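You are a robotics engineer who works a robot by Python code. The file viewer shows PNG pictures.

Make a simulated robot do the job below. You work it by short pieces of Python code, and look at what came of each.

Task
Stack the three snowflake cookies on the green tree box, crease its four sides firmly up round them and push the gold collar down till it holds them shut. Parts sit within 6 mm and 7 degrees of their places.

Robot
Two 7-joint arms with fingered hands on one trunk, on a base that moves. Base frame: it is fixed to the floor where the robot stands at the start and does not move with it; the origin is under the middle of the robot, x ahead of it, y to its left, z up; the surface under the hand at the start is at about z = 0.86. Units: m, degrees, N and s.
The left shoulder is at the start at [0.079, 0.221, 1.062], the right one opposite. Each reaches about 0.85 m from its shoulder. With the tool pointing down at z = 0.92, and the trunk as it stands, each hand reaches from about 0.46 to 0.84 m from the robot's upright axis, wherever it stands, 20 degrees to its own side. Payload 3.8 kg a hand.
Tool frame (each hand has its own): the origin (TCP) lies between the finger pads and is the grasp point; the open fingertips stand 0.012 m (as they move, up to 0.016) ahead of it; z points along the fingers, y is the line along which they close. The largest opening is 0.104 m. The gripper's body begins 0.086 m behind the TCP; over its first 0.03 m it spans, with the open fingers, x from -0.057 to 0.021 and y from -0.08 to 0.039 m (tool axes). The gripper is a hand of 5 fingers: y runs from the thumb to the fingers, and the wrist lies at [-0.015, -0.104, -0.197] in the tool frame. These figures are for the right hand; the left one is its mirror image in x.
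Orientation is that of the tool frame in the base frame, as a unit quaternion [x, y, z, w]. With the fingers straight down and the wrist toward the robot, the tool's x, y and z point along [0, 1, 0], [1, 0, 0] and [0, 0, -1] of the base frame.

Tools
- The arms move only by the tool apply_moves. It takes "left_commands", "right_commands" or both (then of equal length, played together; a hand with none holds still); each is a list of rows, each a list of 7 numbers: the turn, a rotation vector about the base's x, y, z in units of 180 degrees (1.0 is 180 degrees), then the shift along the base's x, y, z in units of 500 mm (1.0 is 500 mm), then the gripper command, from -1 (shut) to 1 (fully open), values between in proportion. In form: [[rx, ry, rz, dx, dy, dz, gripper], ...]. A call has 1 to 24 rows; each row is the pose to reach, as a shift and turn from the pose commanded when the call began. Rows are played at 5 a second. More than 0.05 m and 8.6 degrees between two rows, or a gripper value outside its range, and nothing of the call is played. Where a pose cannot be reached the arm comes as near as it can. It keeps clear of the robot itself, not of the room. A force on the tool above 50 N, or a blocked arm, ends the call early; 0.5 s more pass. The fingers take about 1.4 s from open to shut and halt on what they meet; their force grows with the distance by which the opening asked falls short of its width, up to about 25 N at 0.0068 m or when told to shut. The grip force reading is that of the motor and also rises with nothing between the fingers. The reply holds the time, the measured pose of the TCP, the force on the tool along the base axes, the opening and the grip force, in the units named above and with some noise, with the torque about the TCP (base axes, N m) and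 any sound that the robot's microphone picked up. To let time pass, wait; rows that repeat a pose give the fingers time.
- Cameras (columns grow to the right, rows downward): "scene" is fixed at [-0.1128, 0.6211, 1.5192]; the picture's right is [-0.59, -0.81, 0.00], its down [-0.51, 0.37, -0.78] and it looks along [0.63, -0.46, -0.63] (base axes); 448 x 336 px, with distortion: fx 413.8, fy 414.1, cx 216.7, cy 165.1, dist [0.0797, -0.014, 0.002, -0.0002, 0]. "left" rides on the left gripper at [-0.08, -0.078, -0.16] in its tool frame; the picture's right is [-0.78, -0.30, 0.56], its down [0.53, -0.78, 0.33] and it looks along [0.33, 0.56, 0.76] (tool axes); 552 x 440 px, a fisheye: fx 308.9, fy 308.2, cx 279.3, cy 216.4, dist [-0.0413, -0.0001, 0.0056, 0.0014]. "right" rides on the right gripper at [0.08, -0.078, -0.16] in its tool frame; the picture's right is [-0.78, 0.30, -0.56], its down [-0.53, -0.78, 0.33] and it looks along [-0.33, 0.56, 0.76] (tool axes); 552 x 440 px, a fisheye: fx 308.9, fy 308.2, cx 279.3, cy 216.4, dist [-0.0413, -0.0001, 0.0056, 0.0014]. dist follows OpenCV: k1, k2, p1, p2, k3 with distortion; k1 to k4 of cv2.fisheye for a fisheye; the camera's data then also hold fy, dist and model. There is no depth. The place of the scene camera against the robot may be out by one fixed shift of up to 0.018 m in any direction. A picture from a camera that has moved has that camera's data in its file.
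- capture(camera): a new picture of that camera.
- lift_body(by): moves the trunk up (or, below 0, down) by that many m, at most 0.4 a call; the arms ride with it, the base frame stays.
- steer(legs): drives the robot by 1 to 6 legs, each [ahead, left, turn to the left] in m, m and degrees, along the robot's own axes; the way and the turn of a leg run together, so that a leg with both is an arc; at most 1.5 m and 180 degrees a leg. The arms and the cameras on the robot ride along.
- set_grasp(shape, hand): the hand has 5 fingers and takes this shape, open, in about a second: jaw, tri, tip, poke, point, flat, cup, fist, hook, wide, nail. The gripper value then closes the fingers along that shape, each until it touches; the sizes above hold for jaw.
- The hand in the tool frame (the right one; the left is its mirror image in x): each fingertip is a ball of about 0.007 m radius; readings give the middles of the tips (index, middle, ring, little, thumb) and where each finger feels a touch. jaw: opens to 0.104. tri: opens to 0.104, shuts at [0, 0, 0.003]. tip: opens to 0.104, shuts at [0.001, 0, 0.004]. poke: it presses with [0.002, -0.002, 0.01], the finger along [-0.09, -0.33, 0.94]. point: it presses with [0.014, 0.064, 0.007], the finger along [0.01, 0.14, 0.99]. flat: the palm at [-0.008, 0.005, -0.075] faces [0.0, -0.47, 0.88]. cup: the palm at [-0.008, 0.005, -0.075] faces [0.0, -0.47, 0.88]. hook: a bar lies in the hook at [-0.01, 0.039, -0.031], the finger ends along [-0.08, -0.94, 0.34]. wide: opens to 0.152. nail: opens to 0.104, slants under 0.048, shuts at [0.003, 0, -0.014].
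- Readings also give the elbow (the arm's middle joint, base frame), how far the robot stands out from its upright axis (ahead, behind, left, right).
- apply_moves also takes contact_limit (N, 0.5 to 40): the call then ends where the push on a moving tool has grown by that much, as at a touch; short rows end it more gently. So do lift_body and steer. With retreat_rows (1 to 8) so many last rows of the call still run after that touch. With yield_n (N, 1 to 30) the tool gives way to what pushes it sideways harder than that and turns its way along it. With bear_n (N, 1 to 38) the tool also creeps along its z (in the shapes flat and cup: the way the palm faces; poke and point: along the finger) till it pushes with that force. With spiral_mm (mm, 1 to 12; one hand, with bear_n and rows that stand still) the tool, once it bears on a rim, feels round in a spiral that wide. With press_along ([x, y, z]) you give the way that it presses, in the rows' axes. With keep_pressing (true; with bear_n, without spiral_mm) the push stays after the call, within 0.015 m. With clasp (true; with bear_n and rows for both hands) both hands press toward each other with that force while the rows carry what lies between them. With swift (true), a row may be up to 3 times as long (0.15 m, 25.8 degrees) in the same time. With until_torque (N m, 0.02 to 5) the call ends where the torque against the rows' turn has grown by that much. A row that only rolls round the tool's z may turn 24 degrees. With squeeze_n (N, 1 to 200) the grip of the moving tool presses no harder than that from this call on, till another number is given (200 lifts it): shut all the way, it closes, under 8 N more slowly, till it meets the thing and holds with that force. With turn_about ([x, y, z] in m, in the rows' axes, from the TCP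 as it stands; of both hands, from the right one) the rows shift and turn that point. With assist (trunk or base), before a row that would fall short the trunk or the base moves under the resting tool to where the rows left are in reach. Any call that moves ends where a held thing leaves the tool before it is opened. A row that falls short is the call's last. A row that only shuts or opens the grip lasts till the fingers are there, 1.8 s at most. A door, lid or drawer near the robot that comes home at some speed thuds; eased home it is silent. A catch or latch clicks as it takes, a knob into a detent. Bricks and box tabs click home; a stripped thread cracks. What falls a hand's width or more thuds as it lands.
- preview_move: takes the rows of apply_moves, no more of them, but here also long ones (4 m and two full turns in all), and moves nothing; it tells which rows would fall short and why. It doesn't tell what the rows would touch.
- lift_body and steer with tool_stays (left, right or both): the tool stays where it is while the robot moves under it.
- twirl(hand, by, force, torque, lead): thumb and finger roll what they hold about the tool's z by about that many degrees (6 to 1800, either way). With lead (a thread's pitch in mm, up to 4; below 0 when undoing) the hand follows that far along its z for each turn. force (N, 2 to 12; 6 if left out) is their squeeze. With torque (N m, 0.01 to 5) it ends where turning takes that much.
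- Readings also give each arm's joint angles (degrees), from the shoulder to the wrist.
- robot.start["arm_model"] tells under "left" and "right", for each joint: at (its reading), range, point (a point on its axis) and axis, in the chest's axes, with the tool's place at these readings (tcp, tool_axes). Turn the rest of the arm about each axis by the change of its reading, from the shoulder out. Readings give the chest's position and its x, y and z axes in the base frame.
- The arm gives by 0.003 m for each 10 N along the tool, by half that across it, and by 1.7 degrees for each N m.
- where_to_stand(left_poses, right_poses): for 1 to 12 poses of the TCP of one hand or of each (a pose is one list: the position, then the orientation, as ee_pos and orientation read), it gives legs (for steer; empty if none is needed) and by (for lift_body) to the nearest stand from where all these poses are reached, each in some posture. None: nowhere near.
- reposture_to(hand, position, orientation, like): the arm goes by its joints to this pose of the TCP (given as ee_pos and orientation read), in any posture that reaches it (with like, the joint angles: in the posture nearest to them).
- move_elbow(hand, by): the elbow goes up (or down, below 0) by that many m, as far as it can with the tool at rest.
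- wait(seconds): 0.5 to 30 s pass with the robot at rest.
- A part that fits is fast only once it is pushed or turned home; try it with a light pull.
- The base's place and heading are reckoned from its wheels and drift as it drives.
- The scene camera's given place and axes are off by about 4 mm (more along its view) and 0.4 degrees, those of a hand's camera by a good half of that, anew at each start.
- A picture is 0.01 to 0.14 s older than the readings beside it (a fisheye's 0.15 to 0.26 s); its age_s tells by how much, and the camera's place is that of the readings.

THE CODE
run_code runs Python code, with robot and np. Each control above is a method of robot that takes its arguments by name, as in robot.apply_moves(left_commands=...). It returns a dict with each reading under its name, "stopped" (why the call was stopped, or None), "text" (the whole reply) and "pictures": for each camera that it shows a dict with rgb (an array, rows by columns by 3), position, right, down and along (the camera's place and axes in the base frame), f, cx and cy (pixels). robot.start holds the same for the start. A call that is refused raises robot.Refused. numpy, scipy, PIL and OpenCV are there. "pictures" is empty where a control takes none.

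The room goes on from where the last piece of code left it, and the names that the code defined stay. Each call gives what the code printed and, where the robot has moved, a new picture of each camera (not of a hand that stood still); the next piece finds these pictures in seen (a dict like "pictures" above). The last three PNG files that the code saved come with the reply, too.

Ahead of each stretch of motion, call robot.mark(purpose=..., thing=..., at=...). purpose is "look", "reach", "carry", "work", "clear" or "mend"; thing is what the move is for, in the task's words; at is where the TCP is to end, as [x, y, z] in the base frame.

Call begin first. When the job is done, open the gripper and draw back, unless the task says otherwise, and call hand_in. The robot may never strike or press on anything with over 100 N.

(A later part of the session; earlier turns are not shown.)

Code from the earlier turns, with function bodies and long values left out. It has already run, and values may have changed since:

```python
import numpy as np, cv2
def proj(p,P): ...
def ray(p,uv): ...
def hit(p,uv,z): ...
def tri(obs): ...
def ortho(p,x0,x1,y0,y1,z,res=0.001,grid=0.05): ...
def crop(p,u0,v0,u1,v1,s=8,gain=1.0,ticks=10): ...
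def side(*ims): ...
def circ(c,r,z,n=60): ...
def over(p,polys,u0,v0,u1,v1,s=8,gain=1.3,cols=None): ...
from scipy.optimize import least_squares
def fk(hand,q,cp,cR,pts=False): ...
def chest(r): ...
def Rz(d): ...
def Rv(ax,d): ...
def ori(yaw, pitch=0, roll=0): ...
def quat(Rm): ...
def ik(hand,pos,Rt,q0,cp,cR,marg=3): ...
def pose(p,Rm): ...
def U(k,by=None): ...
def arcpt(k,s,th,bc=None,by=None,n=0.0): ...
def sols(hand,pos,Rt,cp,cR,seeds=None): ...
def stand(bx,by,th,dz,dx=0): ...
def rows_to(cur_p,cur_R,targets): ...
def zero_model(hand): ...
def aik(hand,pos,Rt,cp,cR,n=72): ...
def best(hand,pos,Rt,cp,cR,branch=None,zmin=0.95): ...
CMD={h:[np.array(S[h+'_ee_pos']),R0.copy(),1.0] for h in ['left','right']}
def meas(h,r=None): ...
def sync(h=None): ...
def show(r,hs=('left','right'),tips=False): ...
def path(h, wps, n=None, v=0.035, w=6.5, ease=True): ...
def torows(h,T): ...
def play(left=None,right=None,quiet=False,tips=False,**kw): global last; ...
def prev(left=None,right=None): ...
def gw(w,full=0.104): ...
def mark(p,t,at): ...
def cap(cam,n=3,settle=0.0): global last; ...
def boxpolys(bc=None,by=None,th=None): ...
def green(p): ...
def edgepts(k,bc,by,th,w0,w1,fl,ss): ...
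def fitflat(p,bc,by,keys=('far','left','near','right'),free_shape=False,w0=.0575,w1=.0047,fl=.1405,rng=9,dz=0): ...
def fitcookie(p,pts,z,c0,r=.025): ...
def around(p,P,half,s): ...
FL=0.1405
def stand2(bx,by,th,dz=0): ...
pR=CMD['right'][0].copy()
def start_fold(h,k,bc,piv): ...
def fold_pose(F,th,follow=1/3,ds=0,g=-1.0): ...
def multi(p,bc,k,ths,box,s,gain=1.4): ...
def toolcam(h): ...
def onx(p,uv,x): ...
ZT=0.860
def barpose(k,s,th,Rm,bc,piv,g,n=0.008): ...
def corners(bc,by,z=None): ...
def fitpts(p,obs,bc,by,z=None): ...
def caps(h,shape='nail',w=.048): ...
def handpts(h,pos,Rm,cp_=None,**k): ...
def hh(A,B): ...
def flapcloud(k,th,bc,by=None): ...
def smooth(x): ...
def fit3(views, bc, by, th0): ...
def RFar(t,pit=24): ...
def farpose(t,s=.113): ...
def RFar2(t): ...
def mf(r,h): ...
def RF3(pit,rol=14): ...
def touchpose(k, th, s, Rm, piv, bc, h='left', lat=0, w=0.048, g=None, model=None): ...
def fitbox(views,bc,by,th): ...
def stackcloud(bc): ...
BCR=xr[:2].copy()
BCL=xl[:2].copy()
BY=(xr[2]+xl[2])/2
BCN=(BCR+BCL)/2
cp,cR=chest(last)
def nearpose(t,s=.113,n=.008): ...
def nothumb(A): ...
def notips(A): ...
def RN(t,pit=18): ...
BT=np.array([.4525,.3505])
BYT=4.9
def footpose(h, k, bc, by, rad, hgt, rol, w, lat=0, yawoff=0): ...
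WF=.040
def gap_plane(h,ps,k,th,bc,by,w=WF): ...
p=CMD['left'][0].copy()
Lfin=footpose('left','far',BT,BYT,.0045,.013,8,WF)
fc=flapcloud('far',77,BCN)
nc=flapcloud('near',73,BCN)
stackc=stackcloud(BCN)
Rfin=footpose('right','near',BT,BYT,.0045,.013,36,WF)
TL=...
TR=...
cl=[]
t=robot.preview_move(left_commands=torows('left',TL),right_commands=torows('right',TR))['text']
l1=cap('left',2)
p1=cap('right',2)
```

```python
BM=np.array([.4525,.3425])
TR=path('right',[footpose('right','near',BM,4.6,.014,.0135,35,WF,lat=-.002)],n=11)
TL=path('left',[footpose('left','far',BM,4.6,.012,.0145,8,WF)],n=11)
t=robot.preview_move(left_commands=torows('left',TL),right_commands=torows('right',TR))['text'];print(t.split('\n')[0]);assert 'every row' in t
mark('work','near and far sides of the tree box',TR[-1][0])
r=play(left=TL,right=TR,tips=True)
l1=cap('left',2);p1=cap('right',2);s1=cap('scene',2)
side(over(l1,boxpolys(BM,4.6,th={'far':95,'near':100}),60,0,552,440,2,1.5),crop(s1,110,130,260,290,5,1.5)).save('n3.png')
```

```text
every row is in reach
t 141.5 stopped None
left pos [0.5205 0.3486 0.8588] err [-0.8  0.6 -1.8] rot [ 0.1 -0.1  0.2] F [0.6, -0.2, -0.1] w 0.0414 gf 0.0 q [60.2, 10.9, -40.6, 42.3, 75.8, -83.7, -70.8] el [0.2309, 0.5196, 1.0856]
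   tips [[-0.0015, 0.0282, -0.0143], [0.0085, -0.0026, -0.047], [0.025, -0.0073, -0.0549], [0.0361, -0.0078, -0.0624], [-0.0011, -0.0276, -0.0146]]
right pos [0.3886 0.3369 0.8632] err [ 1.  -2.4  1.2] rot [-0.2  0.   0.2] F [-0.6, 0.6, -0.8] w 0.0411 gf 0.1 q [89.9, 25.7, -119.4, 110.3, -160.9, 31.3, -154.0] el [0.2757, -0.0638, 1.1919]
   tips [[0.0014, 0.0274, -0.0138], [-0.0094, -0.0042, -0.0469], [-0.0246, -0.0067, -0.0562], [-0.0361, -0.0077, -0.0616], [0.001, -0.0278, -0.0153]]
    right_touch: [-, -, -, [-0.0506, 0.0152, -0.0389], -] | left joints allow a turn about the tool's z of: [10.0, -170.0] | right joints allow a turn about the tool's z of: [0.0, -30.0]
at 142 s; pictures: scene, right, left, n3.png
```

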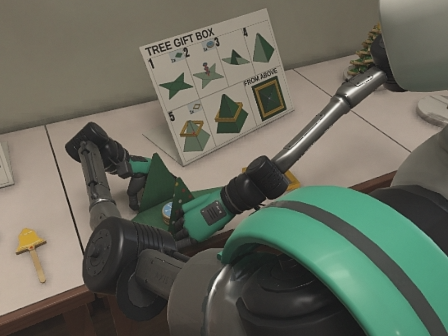

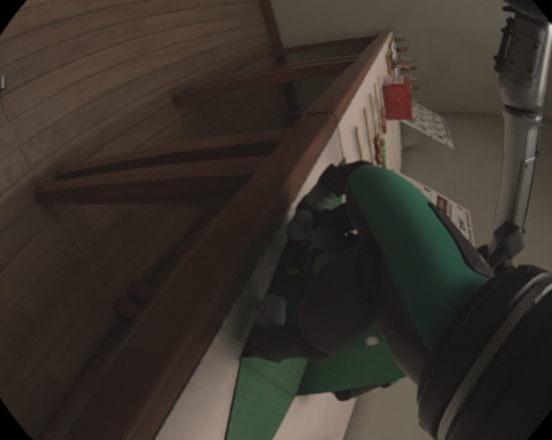

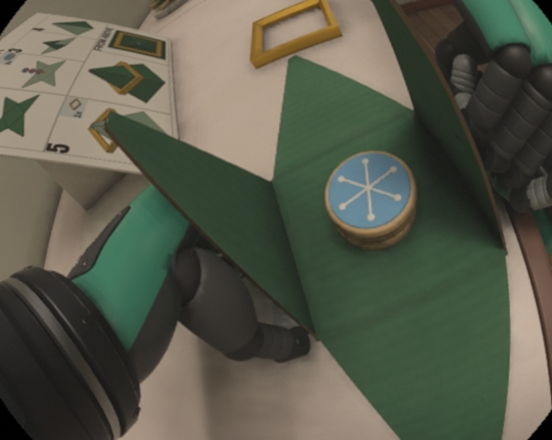

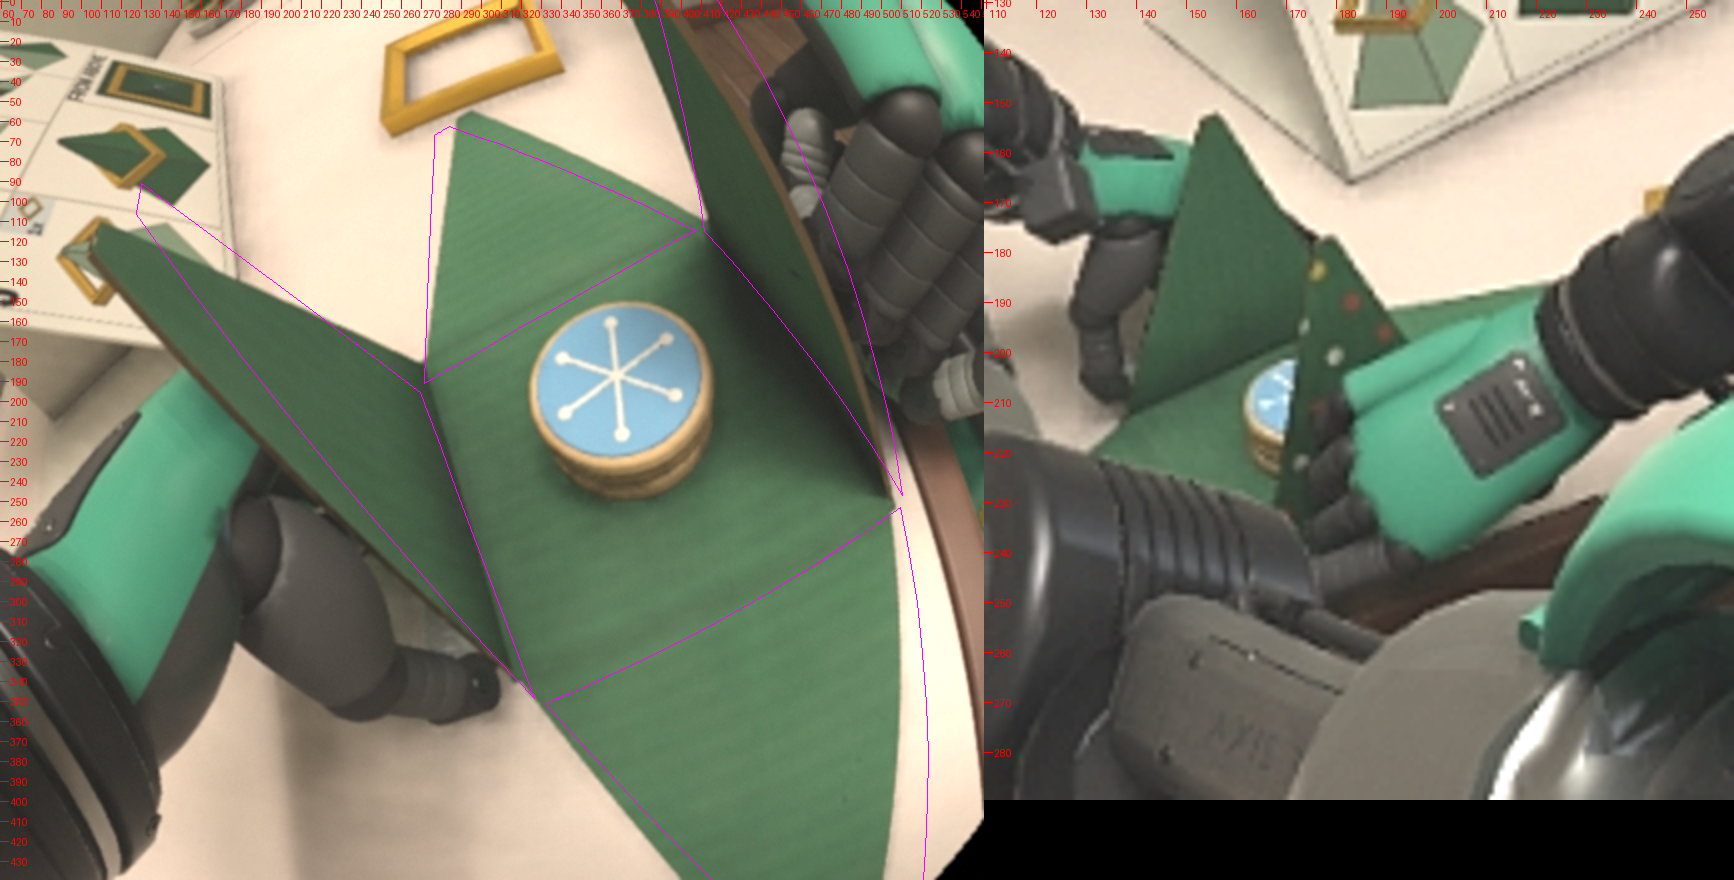

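```python
r=play(left=[tuple(CMD['left'])]*13,right=[tuple(CMD['right'])]*13,bear_n=8,clasp=True,tips=True)
l1=cap('left',2);p1=cap('right',2);s1=cap('scene',2)
side(over(l1,boxpolys(BM-[0,.004],3.5,th={'far':110,'near':112}),60,0,552,440,2,1.5),crop(s1,110,130,260,290,5,1.5)).save('n4.png')
```

```text
t 144.6 stopped None
left pos [0.512  0.3484 0.8606] err [0. 0. 0.] rot [ 0.3  0.2 -0.3] F [8.7, 3.5, 0.4] w 0.0402 gf 0.1 q [58.1, 12.8, -40.5, 47.7, 75.6, -84.6, -68.4] el [0.2265, 0.5256, 1.0756]
   tips [[-0.0005, 0.0275, -0.0138], [0.0085, -0.0026, -0.047], [0.025, -0.0073, -0.0549], [0.0361, -0.0078, -0.0624], [-0.0008, -0.0272, -0.0161]]
right pos [0.3961 0.3378 0.8623] err [0. 0. 0.] rot [-0.   0.2  0.1] F [-9.1, -2.4, 2.4] w 0.0405 gf 0.0 q [90.5, 25.2, -119.6, 108.7, -159.6, 29.8, -154.4] el [0.2792, -0.0611, 1.197]
   tips [[0.0009, 0.0259, -0.014], [-0.0094, -0.0042, -0.0469], [-0.0246, -0.0072, -0.0549], [-0.0361, -0.0077, -0.0616], [0.0024, -0.028, -0.0152]]
    left_mean force: [4.98, 1.8, 0.58] | left_touch: [-, -, -, -, [-0.0071, -0.0226, -0.009]] | right_mean force: [-5.06, -1.59, 2.07] | right_touch: [[-0.0027, 0.022, -0.009], -, -, -, [-0.0022, -0.0308, -0.0079]] | left joints allow a turn about the tool's z of: [10.0, -180.0] | right joints allow a turn about the tool's z of: [10.0, -30.0]
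at 145 s; pictures: scene, right, left, n4.png
```

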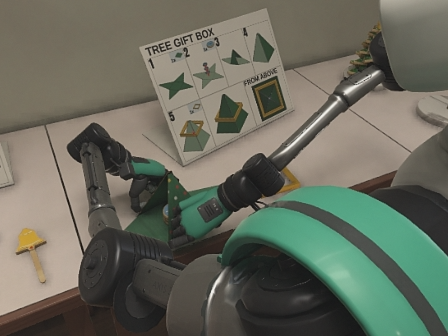

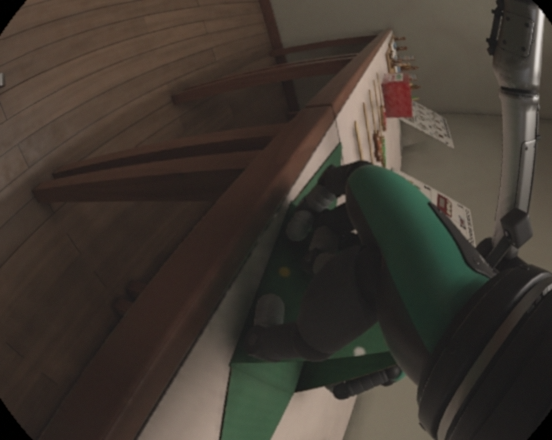

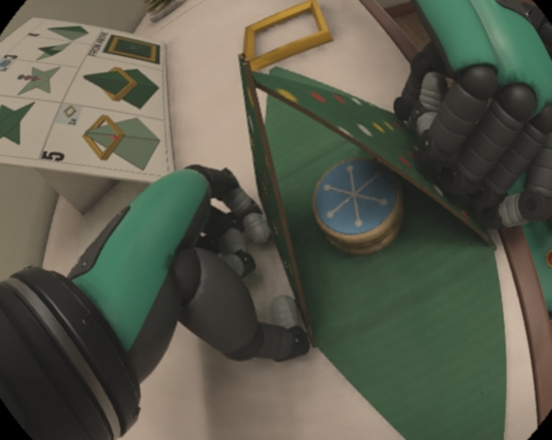

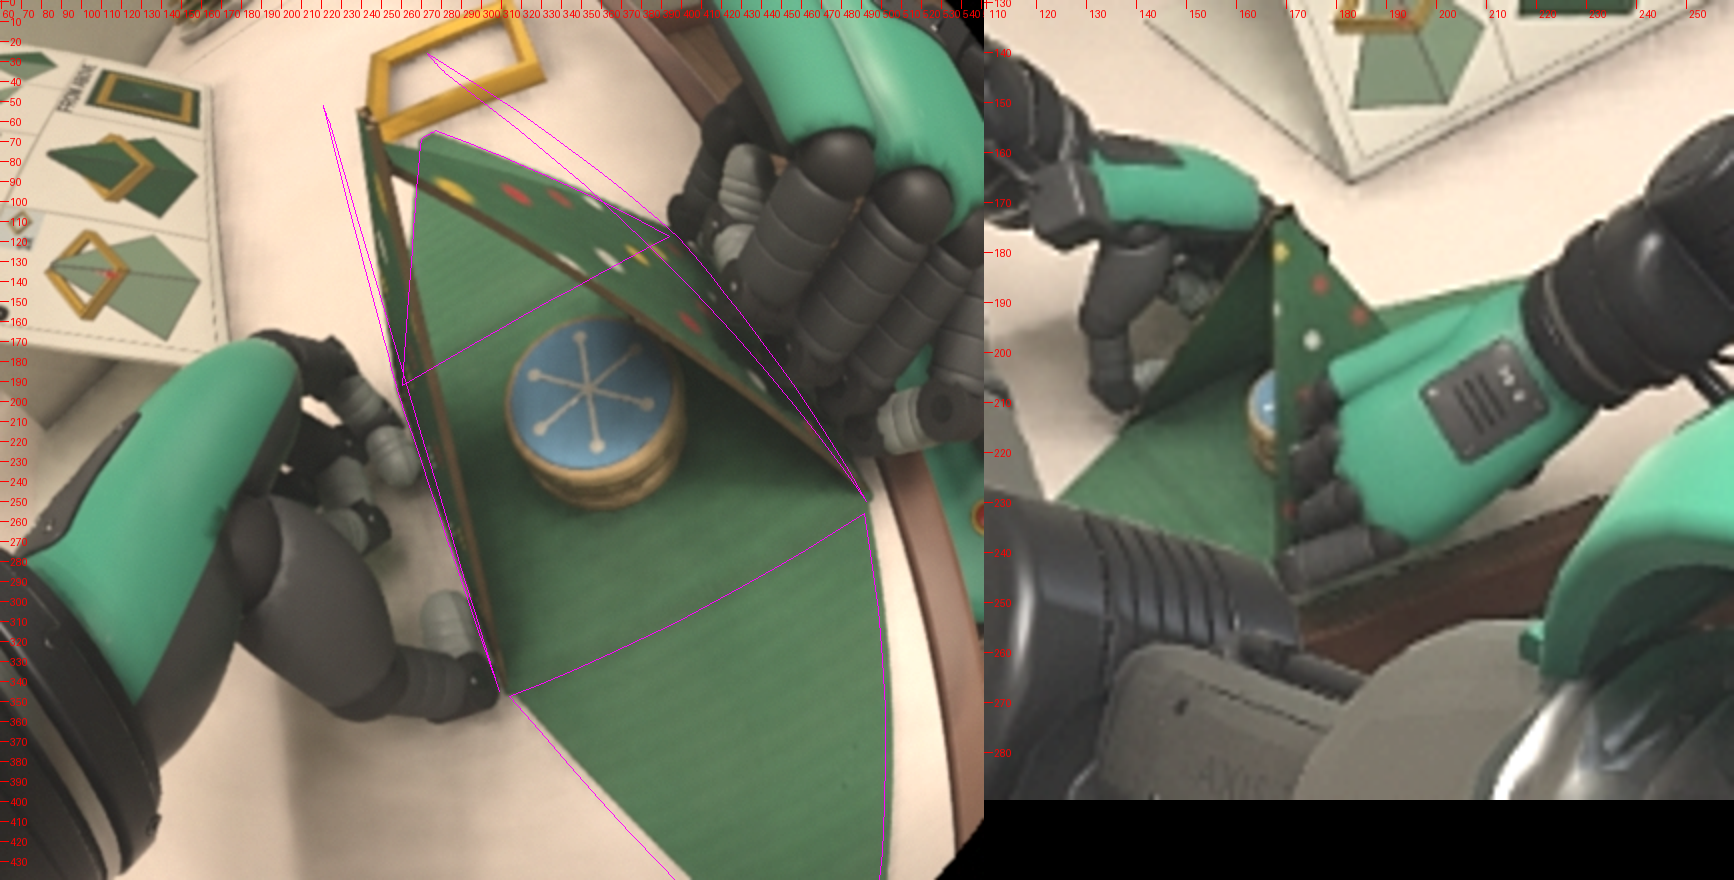

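```python
sh=np.array([-.0008,.012,0])
TL=[(CMD['left'][0]+sh*min(1,(i+1)/6),CMD['left'][1],CMD['left'][2]) for i in range(12)]
TR=[(CMD['right'][0]+sh*min(1,(i+1)/6),CMD['right'][1],CMD['right'][2]) for i in range(12)]
r=play(left=TL,right=TR,bear_n=11,clasp=True,tips=True)
l1=cap('left',2);a=over(l1,boxpolys(BT,3.5,th={'far':113,'near':117}),100,0,552,440,2,1.5)
u=U('far',4.6)
mark('clear','near and far sides of the tree box',CMD['right'][0]-u*.05)
pl_,pr_=CMD['left'][0].copy(),CMD['right'][0].copy()
TL=[(pl_+u*d+[0,0,z],CMD['left'][1],CMD['left'][2]) for d,z in [(.001,0),(.003,0),(.005,0),(.008,0),(.012,0),(.016,.001),(.019,.001),(.020,.001),(.020,.001)]]
TR=[(pr_-u*d+[0,0,z],CMD['right'][1],CMD['right'][2]) for d,z in [(.001,0),(.003,0),(.006,0),(.011,.001),(.019,.002),(.03,.004),(.042,.007),(.05,.008),(.05,.008)]]
r=play(left=TL,right=TR,tips=True)
l1=cap('left',2);s1=cap('scene',2)
side(a,over(l1,boxpolys(BT,3.5,th={'far':100,'near':100}),60,0,552,440,2,1.5)).save('n5.png')
crop(s1,110,130,260,290,5,1.5).save('n6.png')
```

```text
t 147.5 stopped None
left pos [0.5083 0.3614 0.8615] err [0. 0. 0.] rot [ 0.4 -0.1 -0. ] F [11.0, 1.4, 0.9] w 0.0415 gf 0.0 q [57.4, 14.4, -39.9, 49.0, 76.0, -85.2, -68.8] el [0.2236, 0.5345, 1.0723]
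   tips [[-0.0005, 0.0275, -0.0138], [0.0085, -0.0026, -0.047], [0.025, -0.0073, -0.0549], [0.0361, -0.0078, -0.0624], [0.0001, -0.0275, -0.0156]]
right pos [0.3972 0.3528 0.8632] err [0. 0. 0.] rot [0.1 0.3 0.4] F [-9.6, -3.3, 4.1] w 0.0418 gf 0.1 q [90.3, 22.9, -119.1, 107.2, -158.8, 30.0, -154.3] el [0.2803, -0.0488, 1.1939]
   tips [[0.0024, 0.0271, -0.0144], [-0.0094, -0.0042, -0.0469], [-0.0246, -0.0072, -0.0549], [-0.0361, -0.0077, -0.0616], [0.0031, -0.0283, -0.0165]]
    left_mean force: [10.96, 2.01, 1.91] | left_touch: [[-0.0056, 0.0232, -0.0078], -, -, -, [-0.0066, -0.0232, -0.0073]] | right_mean force: [-10.39, -3.41, 3.32] | right_touch: [[-0.0026, 0.0221, -0.0083], -, -, -, [-0.0011, -0.0314, -0.0077]] | left joints allow a turn about the tool's z of: [20.0, -180.0] | right joints allow a turn about the tool's z of: [10.0, -30.0]
t 149.8 stopped None
left pos [0.5272 0.3606 0.8594] err [-1.  -2.4 -3.1] rot [0.3 0.  0.1] F [-0.1, 0.3, 0.4] w 0.0408 gf 0.1 q [62.0, 10.5, -40.1, 38.4, 75.7, -84.6, -73.2] el [0.2392, 0.5139, 1.0889]
   tips [[-0.0005, 0.0275, -0.0138], [0.0085, -0.0026, -0.047], [0.025, -0.0073, -0.0549], [0.0361, -0.0078, -0.0624], [-0.0021, -0.0281, -0.0157]]
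right pos [0.3517 0.3456 0.8708] err [ 4.3 -3.2 -0.4] rot [-0.2  0.3  0. ] F [-0.5, -0.8, -0.3] w 0.0404 gf 0.1 q [88.6, 25.6, -118.1, 116.4, -163.1, 38.0, -151.9] el [0.278, -0.0598, 1.1844]
   tips [[0.0024, 0.0271, -0.0144], [-0.0094, -0.0042, -0.0469], [-0.0253, -0.0073, -0.0559], [-0.0361, -0.0077, -0.0616], [0.0016, -0.0266, -0.0157]]
    left joints allow a turn about the tool's z of: [0.0, -170.0] | right joints allow a turn about the tool's z of: [0.0, -40.0]
at 150 s; pictures: scene, right, left, n5.png, n6.png
```

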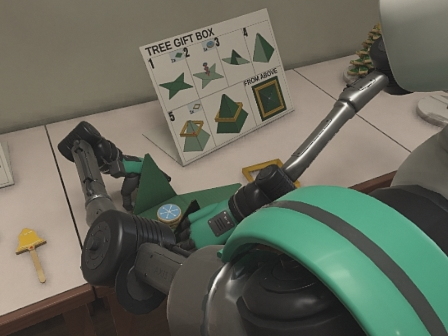

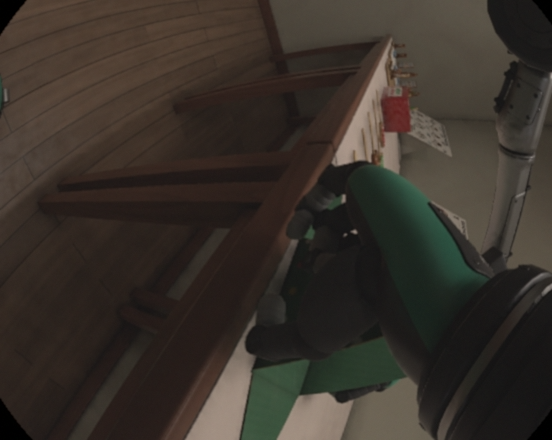

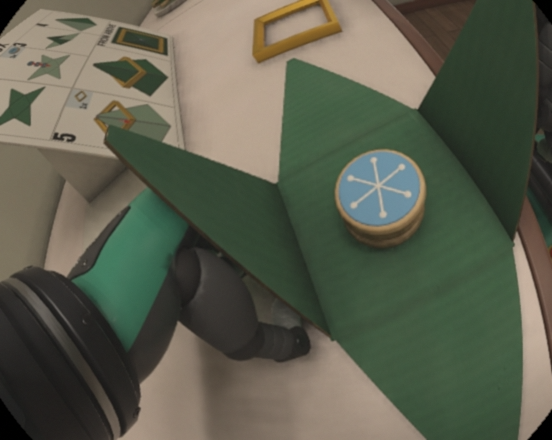

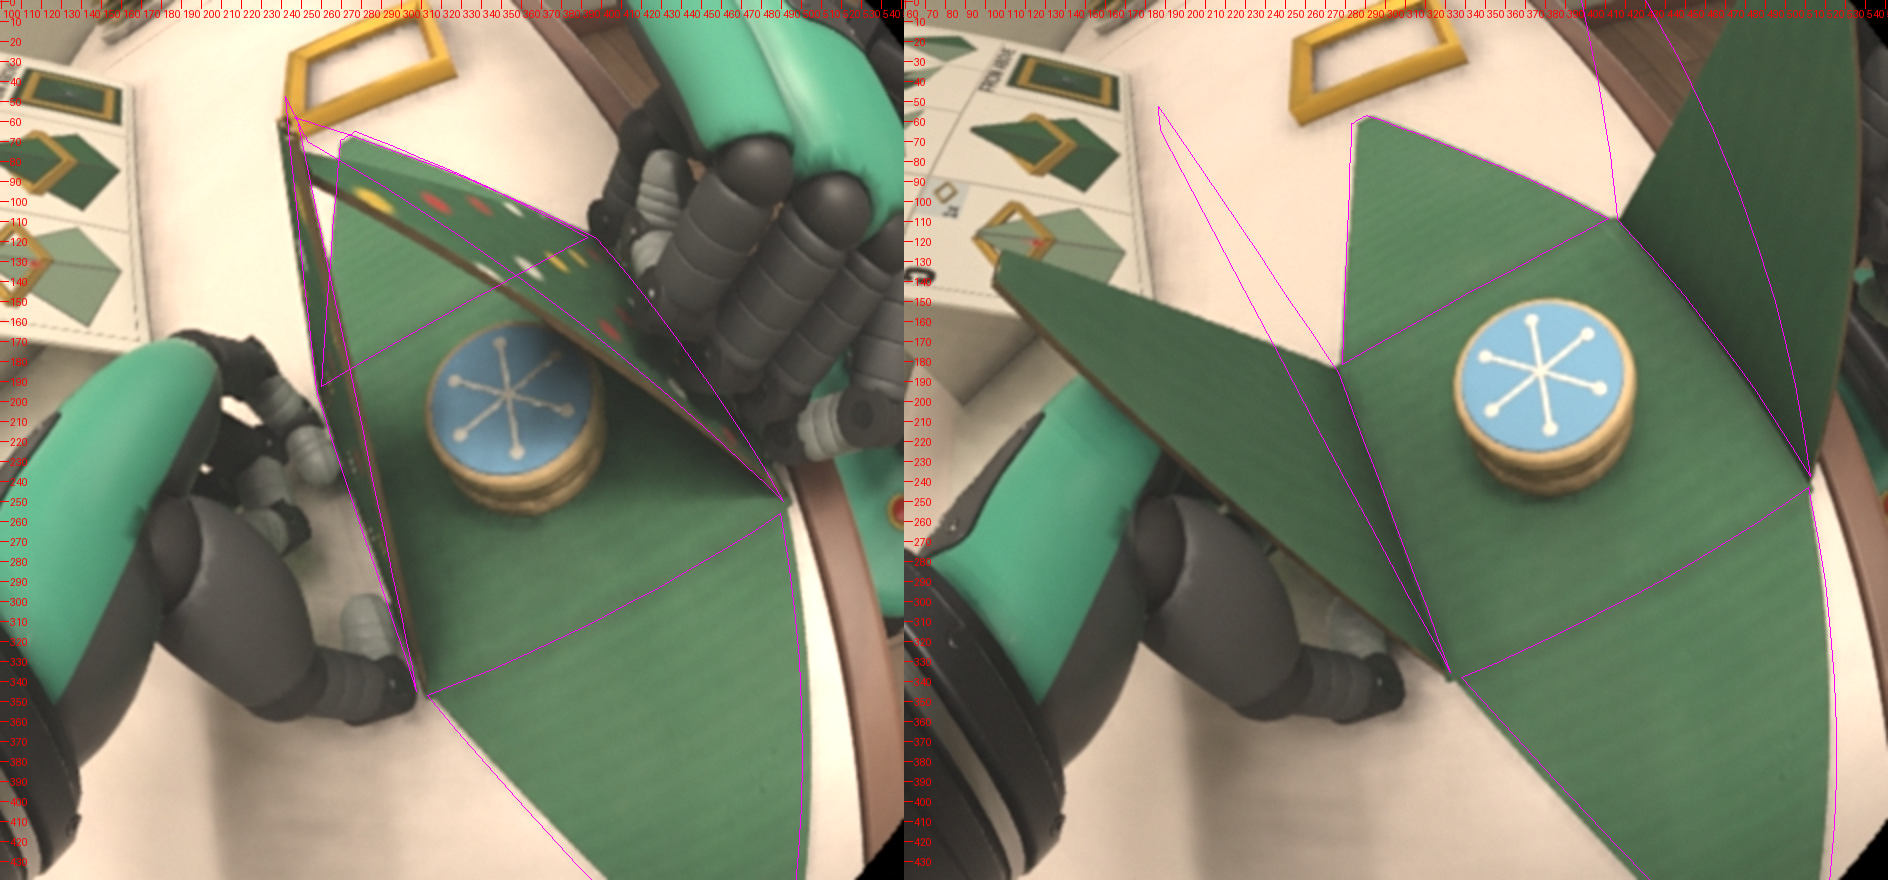

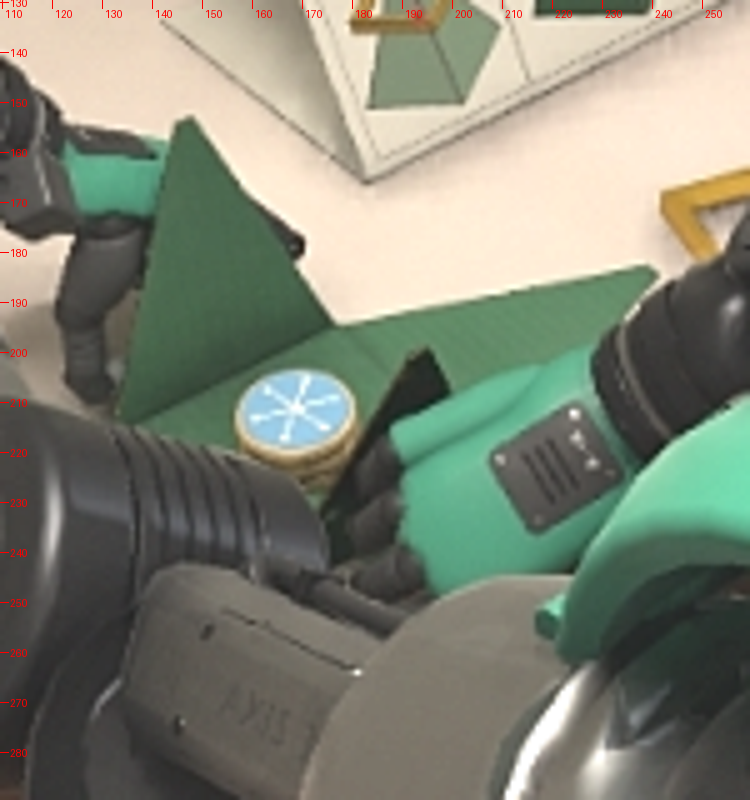

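```python
l1=cap('left',3);s1=cap('scene',4)
xl,e=fitbox([(l1,{'NR':(416,109),'NL':(514,242),'FL':(333.5,339),'FR':(277,183),'right':(288.5,59.5),'far':(107,132.5),'cookie':(378.5,185.5)})],BT,3.5,{'far':83});print(xl,e)
BCL=xl[:2].copy();BY=xl[2]
print(hh(handpts('left',*meas('left'),w=WF),flapcloud('far',xl[3],BCL)))
def shifted(p,d):q=dict(p);q['position']=p['position']+d;return q
def fitscene(p,bc,by,obs,th):
    ks=list(th)
    def mod(x,n):
        if n in('FL','FR','NL','NR'):return corners(bc,by)[n]
        if n=='cookie':return np.r_[bc,ZT+.0325]
        return arcpt(n,FL,x[3+ks.index(n)] if n in ks else 0,bc,by)
    f=lambda x:np.concatenate([proj(shifted(p,x[:3]),mod(x,n))-uv for n,uv in obs.items()]+[x[2:3]*100])
    s=least_squares(f,[0,.015,0]+[th[k] for k in ks],x_scale=[.001]*3+[.5]*len(ks));return s.x,s.fun.round(1)
xs,e=fitscene(s1,BCL,BY,{'FR':(176.3,194.3),'FL':(133,214),'right':(240,183.3),'cookie':(168.8,211.3),'far':(146.7,153),'near':(193.8,199.5)},{'far':83,'near':77});print(xs,e)
DS=xs[:3]
side(multi(l1,BCL,'near',[73,77,81],(400,0,552,260),4,1.5),over(shifted(s1,DS),boxpolys(BCL,BY,{'far':xs[3],'near':xs[4]}),110,130,260,260,7,1.5)).save('n7.png')
```

```text
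[ 0.4522  0.3515  3.3889 85.6542  0.4528  0.3526] [-0.1 -0.9  2.1  0.8  1.7  2.2 -0.5  1.  -0.6 -0.1 -6.5 -5.6 -0.  -0.   0.   0. ]
(-2, array([-0.008,  0.028, -0.078]), array([0.518, 0.332, 0.94 ]))
[-0.0022  0.0169  0.0037 85.1998 74.5174] [ 0.6 -0.3 -0.5  3.5 -1.4 -1.6  0.4 -1.5 -0.6  0.7  1.1 -0.9  0.4]
at 150 s; pictures: n7.png
```

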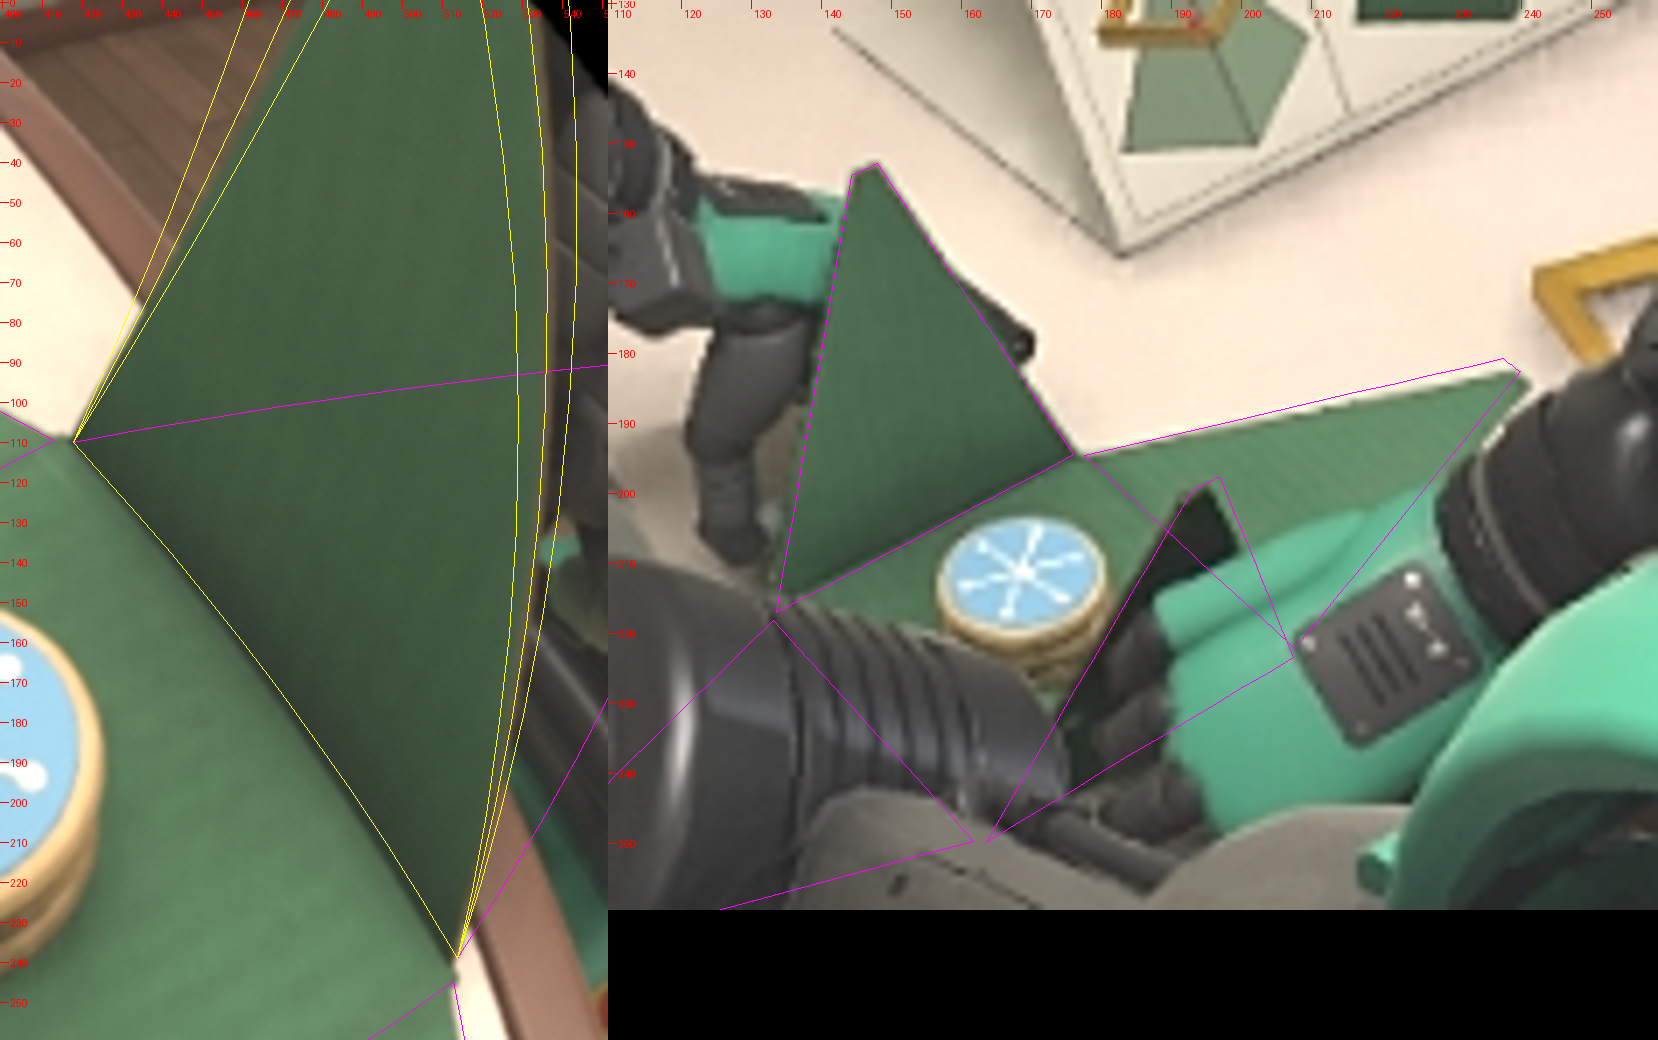

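```python
BCR=np.array([.4535,.3525]);BY=3.5
def RNp(rol):return Rv(np.cross([0,0,1],U('near')),rol)@ori(BY+90)
WP=.03
def npress(t,s=.05,rol=None):
    rol=33-11*smooth((t-100)/30) if rol is None else rol
    return touchpose('near',t,s,RNp(rol),[0,0,-.014],BCR,h='right',w=WP)
for t in (80,90,100,110,120,128,134,138):
    ps,c=npress(t,s=.02+.03*smooth((t-80)/45));print(t,ps[0],c)
Lb=footpose('left','far',BCL,BY,.0085,.014,9,WF)
print(CMD['right'][0],CMD['left'][0],Lb[0],hh(handpts('left',*Lb[:2],w=WF),handpts('right',*npress(138)[0][:2],w=WP)),gap_plane('left',Lb,'far',100,BCL,BY))
TR=path('right',[npress(t,s=.02+.03*smooth((t-80)/45))[0] for t in (85,100,112,122,129,132)],n=14)
TL=path('left',[Lb],n=4)
prev(left=TL,right=TR+[npress(140)[0]])
```

```text
80 [0.3614 0.3469 0.8624] [-0.042  0.028 -0.04 ]
90 [0.3717 0.3475 0.873 ] [-0.042  0.028 -0.04 ]
100 [0.3858 0.3484 0.8852] [-0.042  0.028 -0.04 ]
110 [0.4025 0.3494 0.8935] [-0.042   0.0203 -0.0407]
120 [0.416  0.3502 0.8959] [-0.042   0.0203 -0.0407]
128 [0.4232 0.3506 0.8932] [ 0.     0.037 -0.013]
134 [0.4278 0.3509 0.8905] [ 0.     0.037 -0.013]
138 [0.4306 0.3511 0.8885] [ 0.     0.037 -0.013]
[0.3474 0.3488 0.8712] [0.5282 0.363  0.8625] [0.5174 0.3555 0.8602] (48, array([-0.083, -0.084, -0.168]), array([-0.042,  0.028, -0.078])) (2, (4, array([ 0.   , -0.046, -0.022])), np.float64(0.005))
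every row is in reach
left fingertips at the last pose, as now bent (base frame): [[0.519, 0.326, 0.872], [0.532, 0.357, 0.903], [0.549, 0.362, 0.909], [0.561, 0.363, 0.914], [0.515, 0.381, 0.874]]
right fingertips at the last pose, as now bent (base frame): [[0.427, 0.376, 0.898], [0.427, 0.344, 0.933], [0.438, 0.342, 0.948], [0.446, 0.342, 0.957], [0.43, 0.322, 0.899]]
at 150 s; pictures: scene
```

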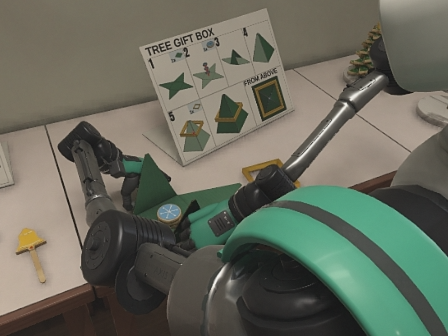

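```python
import inspect
from PIL import Image
ps={c:cap(c,2) for c in ['scene','left','right']}
for c,p in ps.items():
    im=Image.fromarray(p['rgb']); im=im.resize((im.width*2,im.height*2),Image.LANCZOS); im.save(f'c1_{c}.png')
print(len(TL),len(TR)); print(TL[-1][0],TR[-1][0], TR[0][0])
print(meas('left')[0],meas('right')[0],CMD['left'][0],CMD['right'][0])
```

```text
4 14
[0.5174 0.3555 0.8602] [0.4263 0.3508 0.8915] [0.3519 0.3482 0.8692]
[0.5272 0.3606 0.8594] [0.3517 0.3456 0.8708] [0.5282 0.363  0.8625] [0.3474 0.3488 0.8712]
at 150 s; pictures: c1_scene.png, c1_left.png, c1_right.png
```

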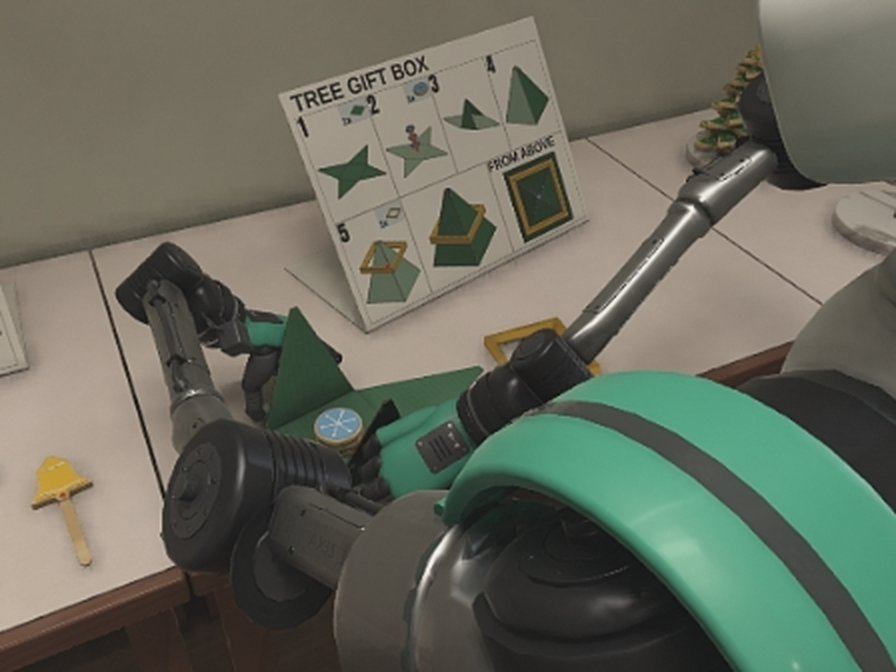

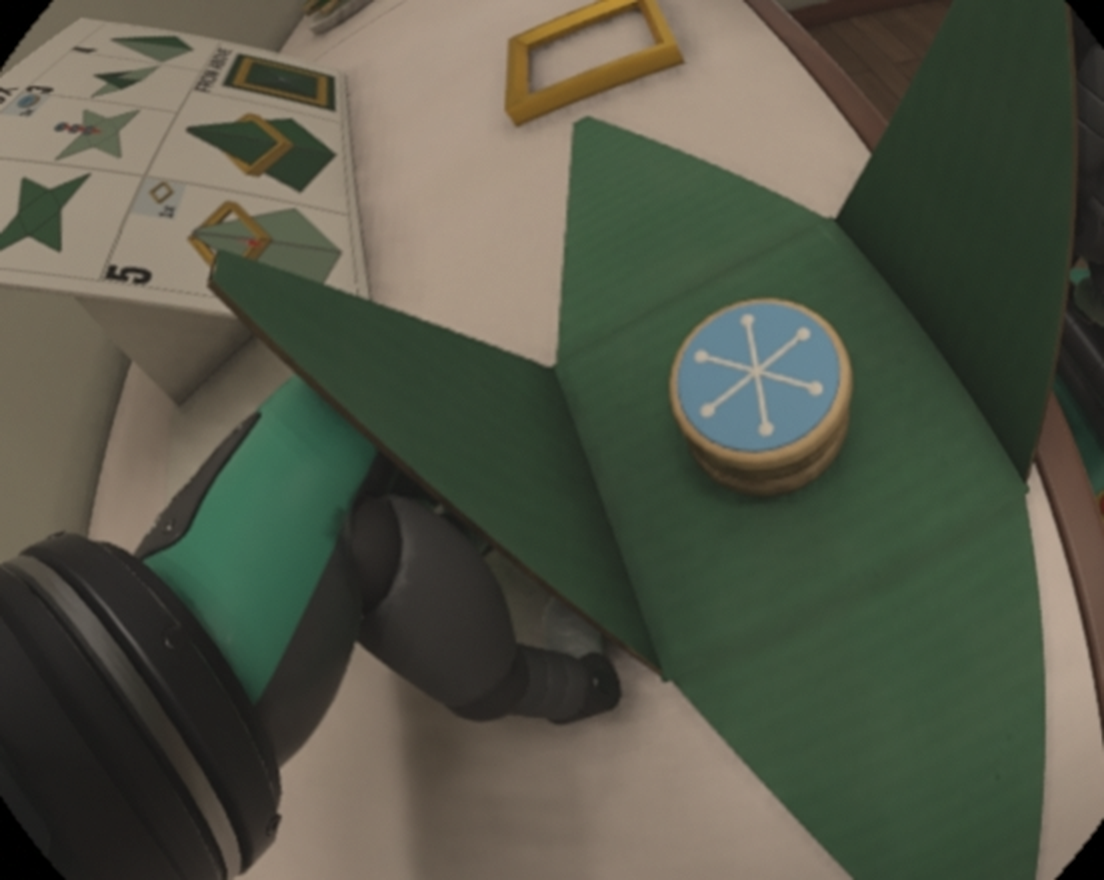

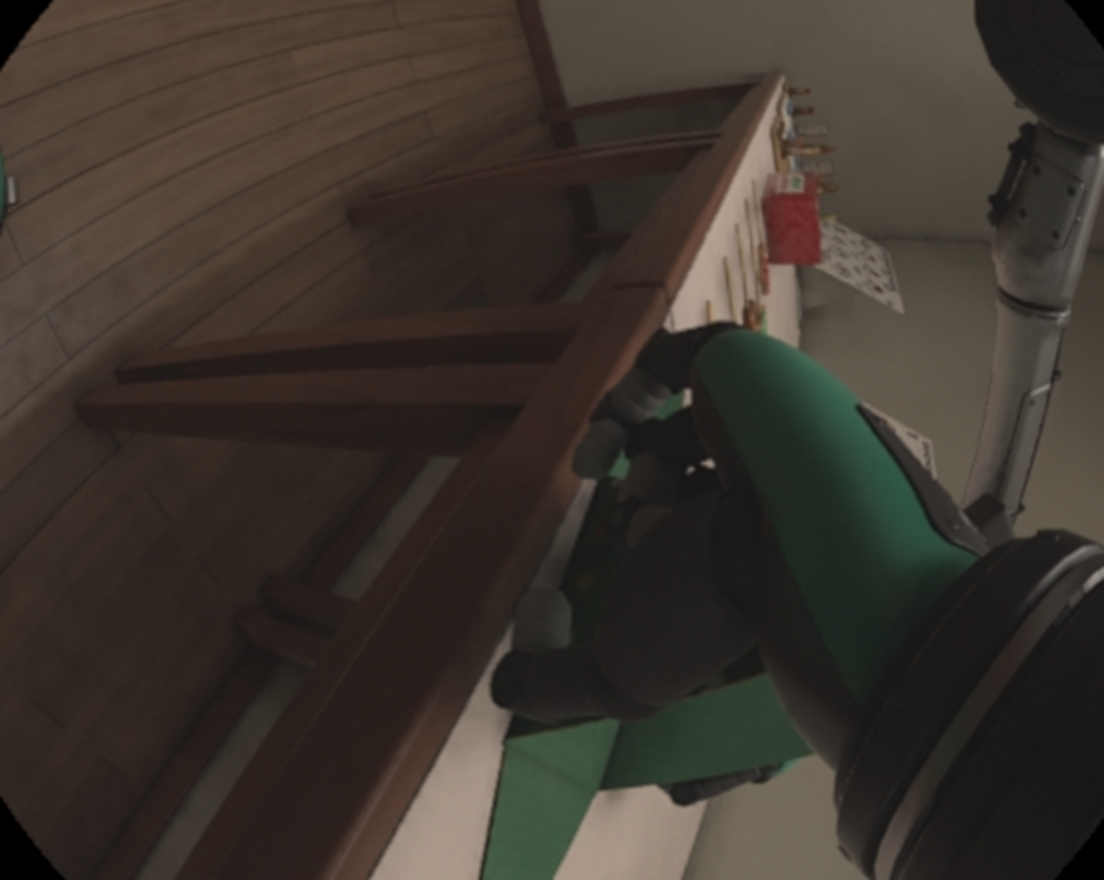

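```python
print(TL[-1][2],TR[-1][2],TR[0][2],CMD['left'][2],CMD['right'][2])
mark('work','near side of the tree box',TR[-1][0])
r=play(left=TL,right=TR+[TR[-1]]*3,tips=True)
print(mf(r,'left'),mf(r,'right'))
p=cap('left',2)
im=multi(p,BCL,'near',[125,132,138],(200,0,552,330),3)
im.save('c2_l.png')
```

```text
-0.23076923076923073 -0.423076923076923 -0.2732288254921552 -0.23076923076923073 -0.23076923076923073
t 153.8 stopped None
left pos [0.5154 0.3531 0.8583] err [-2.  -2.4 -1.9] rot [ 0.4 -0.  -0.2] F [1.2, 0.6, -0.4] w 0.0408 gf 0.0 q [60.4, 10.7, -40.3, 41.1, 75.7, -85.4, -72.3] el [0.2331, 0.5169, 1.0871]
   tips [[-0.0005, 0.0275, -0.0138], [0.0085, -0.0026, -0.047], [0.025, -0.0073, -0.0549], [0.0361, -0.0078, -0.0624], [-0.0027, -0.0271, -0.0153]]
right pos [0.4294 0.3488 0.8916] err [ 3.1 -2.   0.1] rot [ 0.1 -0.4  0.3] F [-1.3, 0.7, 2.5] w 0.0304 gf 0.0 q [111.7, 10.3, -136.1, 97.1, -119.5, 7.3, -161.6] el [0.2824, 0.0083, 1.2969]
   tips [[0.0028, 0.0223, -0.0141], [-0.0085, -0.004, -0.0485], [-0.0253, -0.0079, -0.0555], [-0.0354, -0.0082, -0.0615], [0.0018, -0.0232, -0.0147]]
    left_mean force: [1.48, 0.1, 0.04] | left_touch: [-, -, -, -, [-0.0103, -0.0261, -0.0109]] | right_mean force: [-0.89, -0.07, 1.2] | right_touch: [[-0.003, 0.0171, -0.0082], -, -, -, -] | left joints allow a turn about the tool's z of: [10.0, -130.0] | right joints allow a turn about the tool's z of: [40.0, 0.0]
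[1.48 0.1  0.04] [-0.89 -0.07  1.2 ]
at 154 s; pictures: scene, right, left, c2_l.png
```

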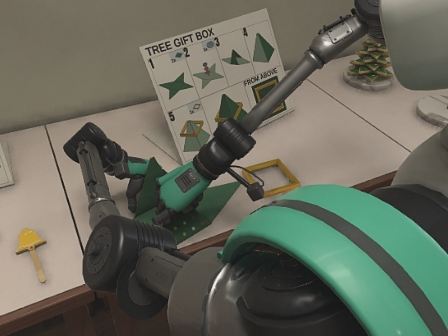

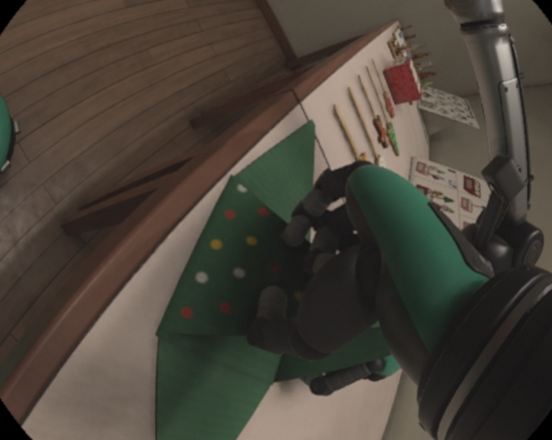

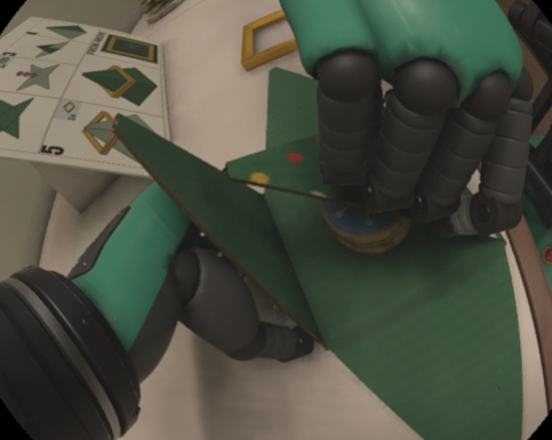

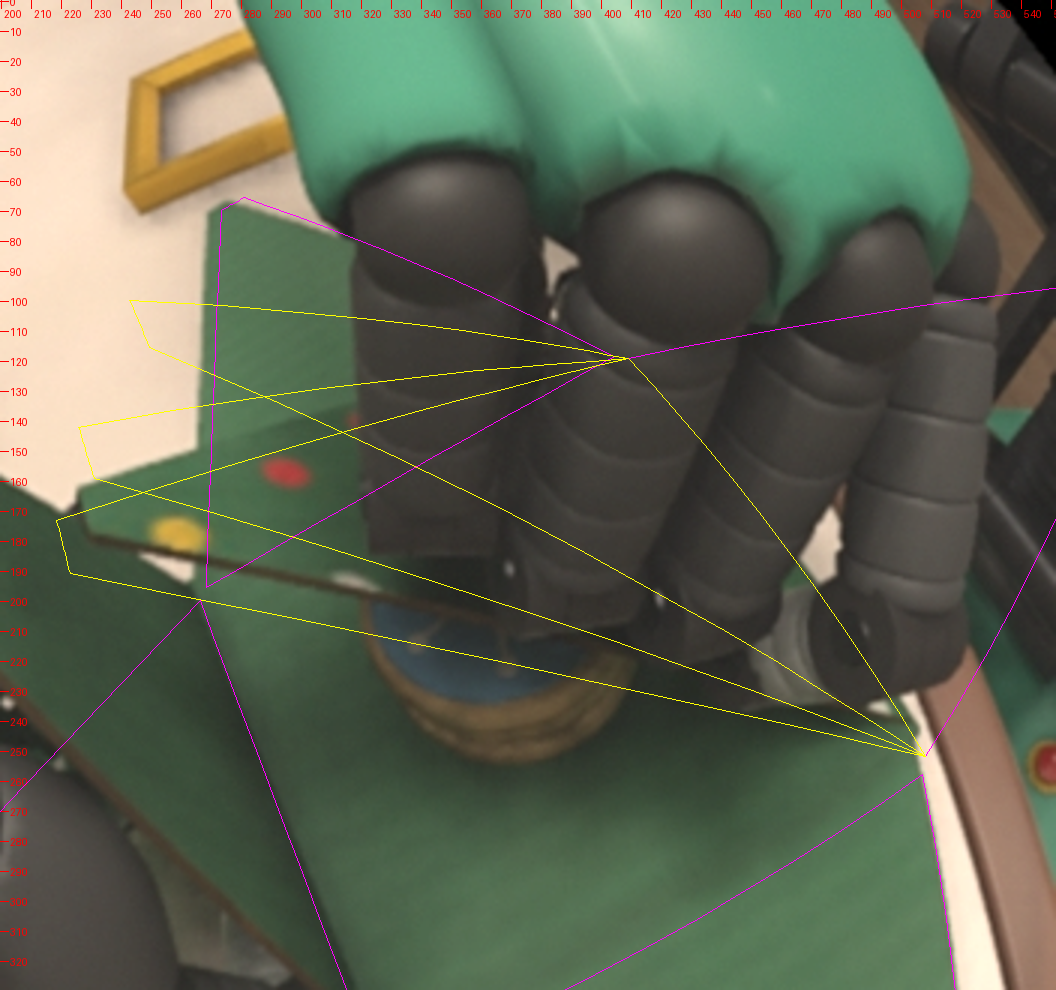

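```python
pA=cap('left',4)
polys=[circ(np.r_[BCL,ZT+z],.025) for z in (.0325,.022,.011,.0015)]
im=over(pA,polys,290,170,440,280,7,1.8);im.save('c3_l.png')
pR=cap('right',4)
im=multi(pR,BCR,'near',[132,138],(130,100,400,440),3,1.6);im.save('c3_r.png')
```

```text
Traceback (most recent call last):
  File "code87", line 2, in <module>
    polys=[circ(np.r_[BCL,ZT+z],.025) for z in (.0325,.022,.011,.0015)]
           ~~~~^^^^^^^^^^^^^^^^^^^^^^
TypeError: circ() missing 1 required positional argument: 'z'
at 154 s; pictures: none, as the robot has not moved
```

```python
polys=[circ(BCL,.025,ZT+z) for z in (.0325,.022,.011,.0015)]
im=over(pA,polys,290,170,440,280,7,1.8);im.save('c3_l.png')
pR=cap('right',4)
im=multi(pR,BCR,'near',[132,138],(130,100,400,440),3,1.6);im.save('c3_r.png')
```

```text
at 154 s; pictures: c3_l.png, c3_r.png
```

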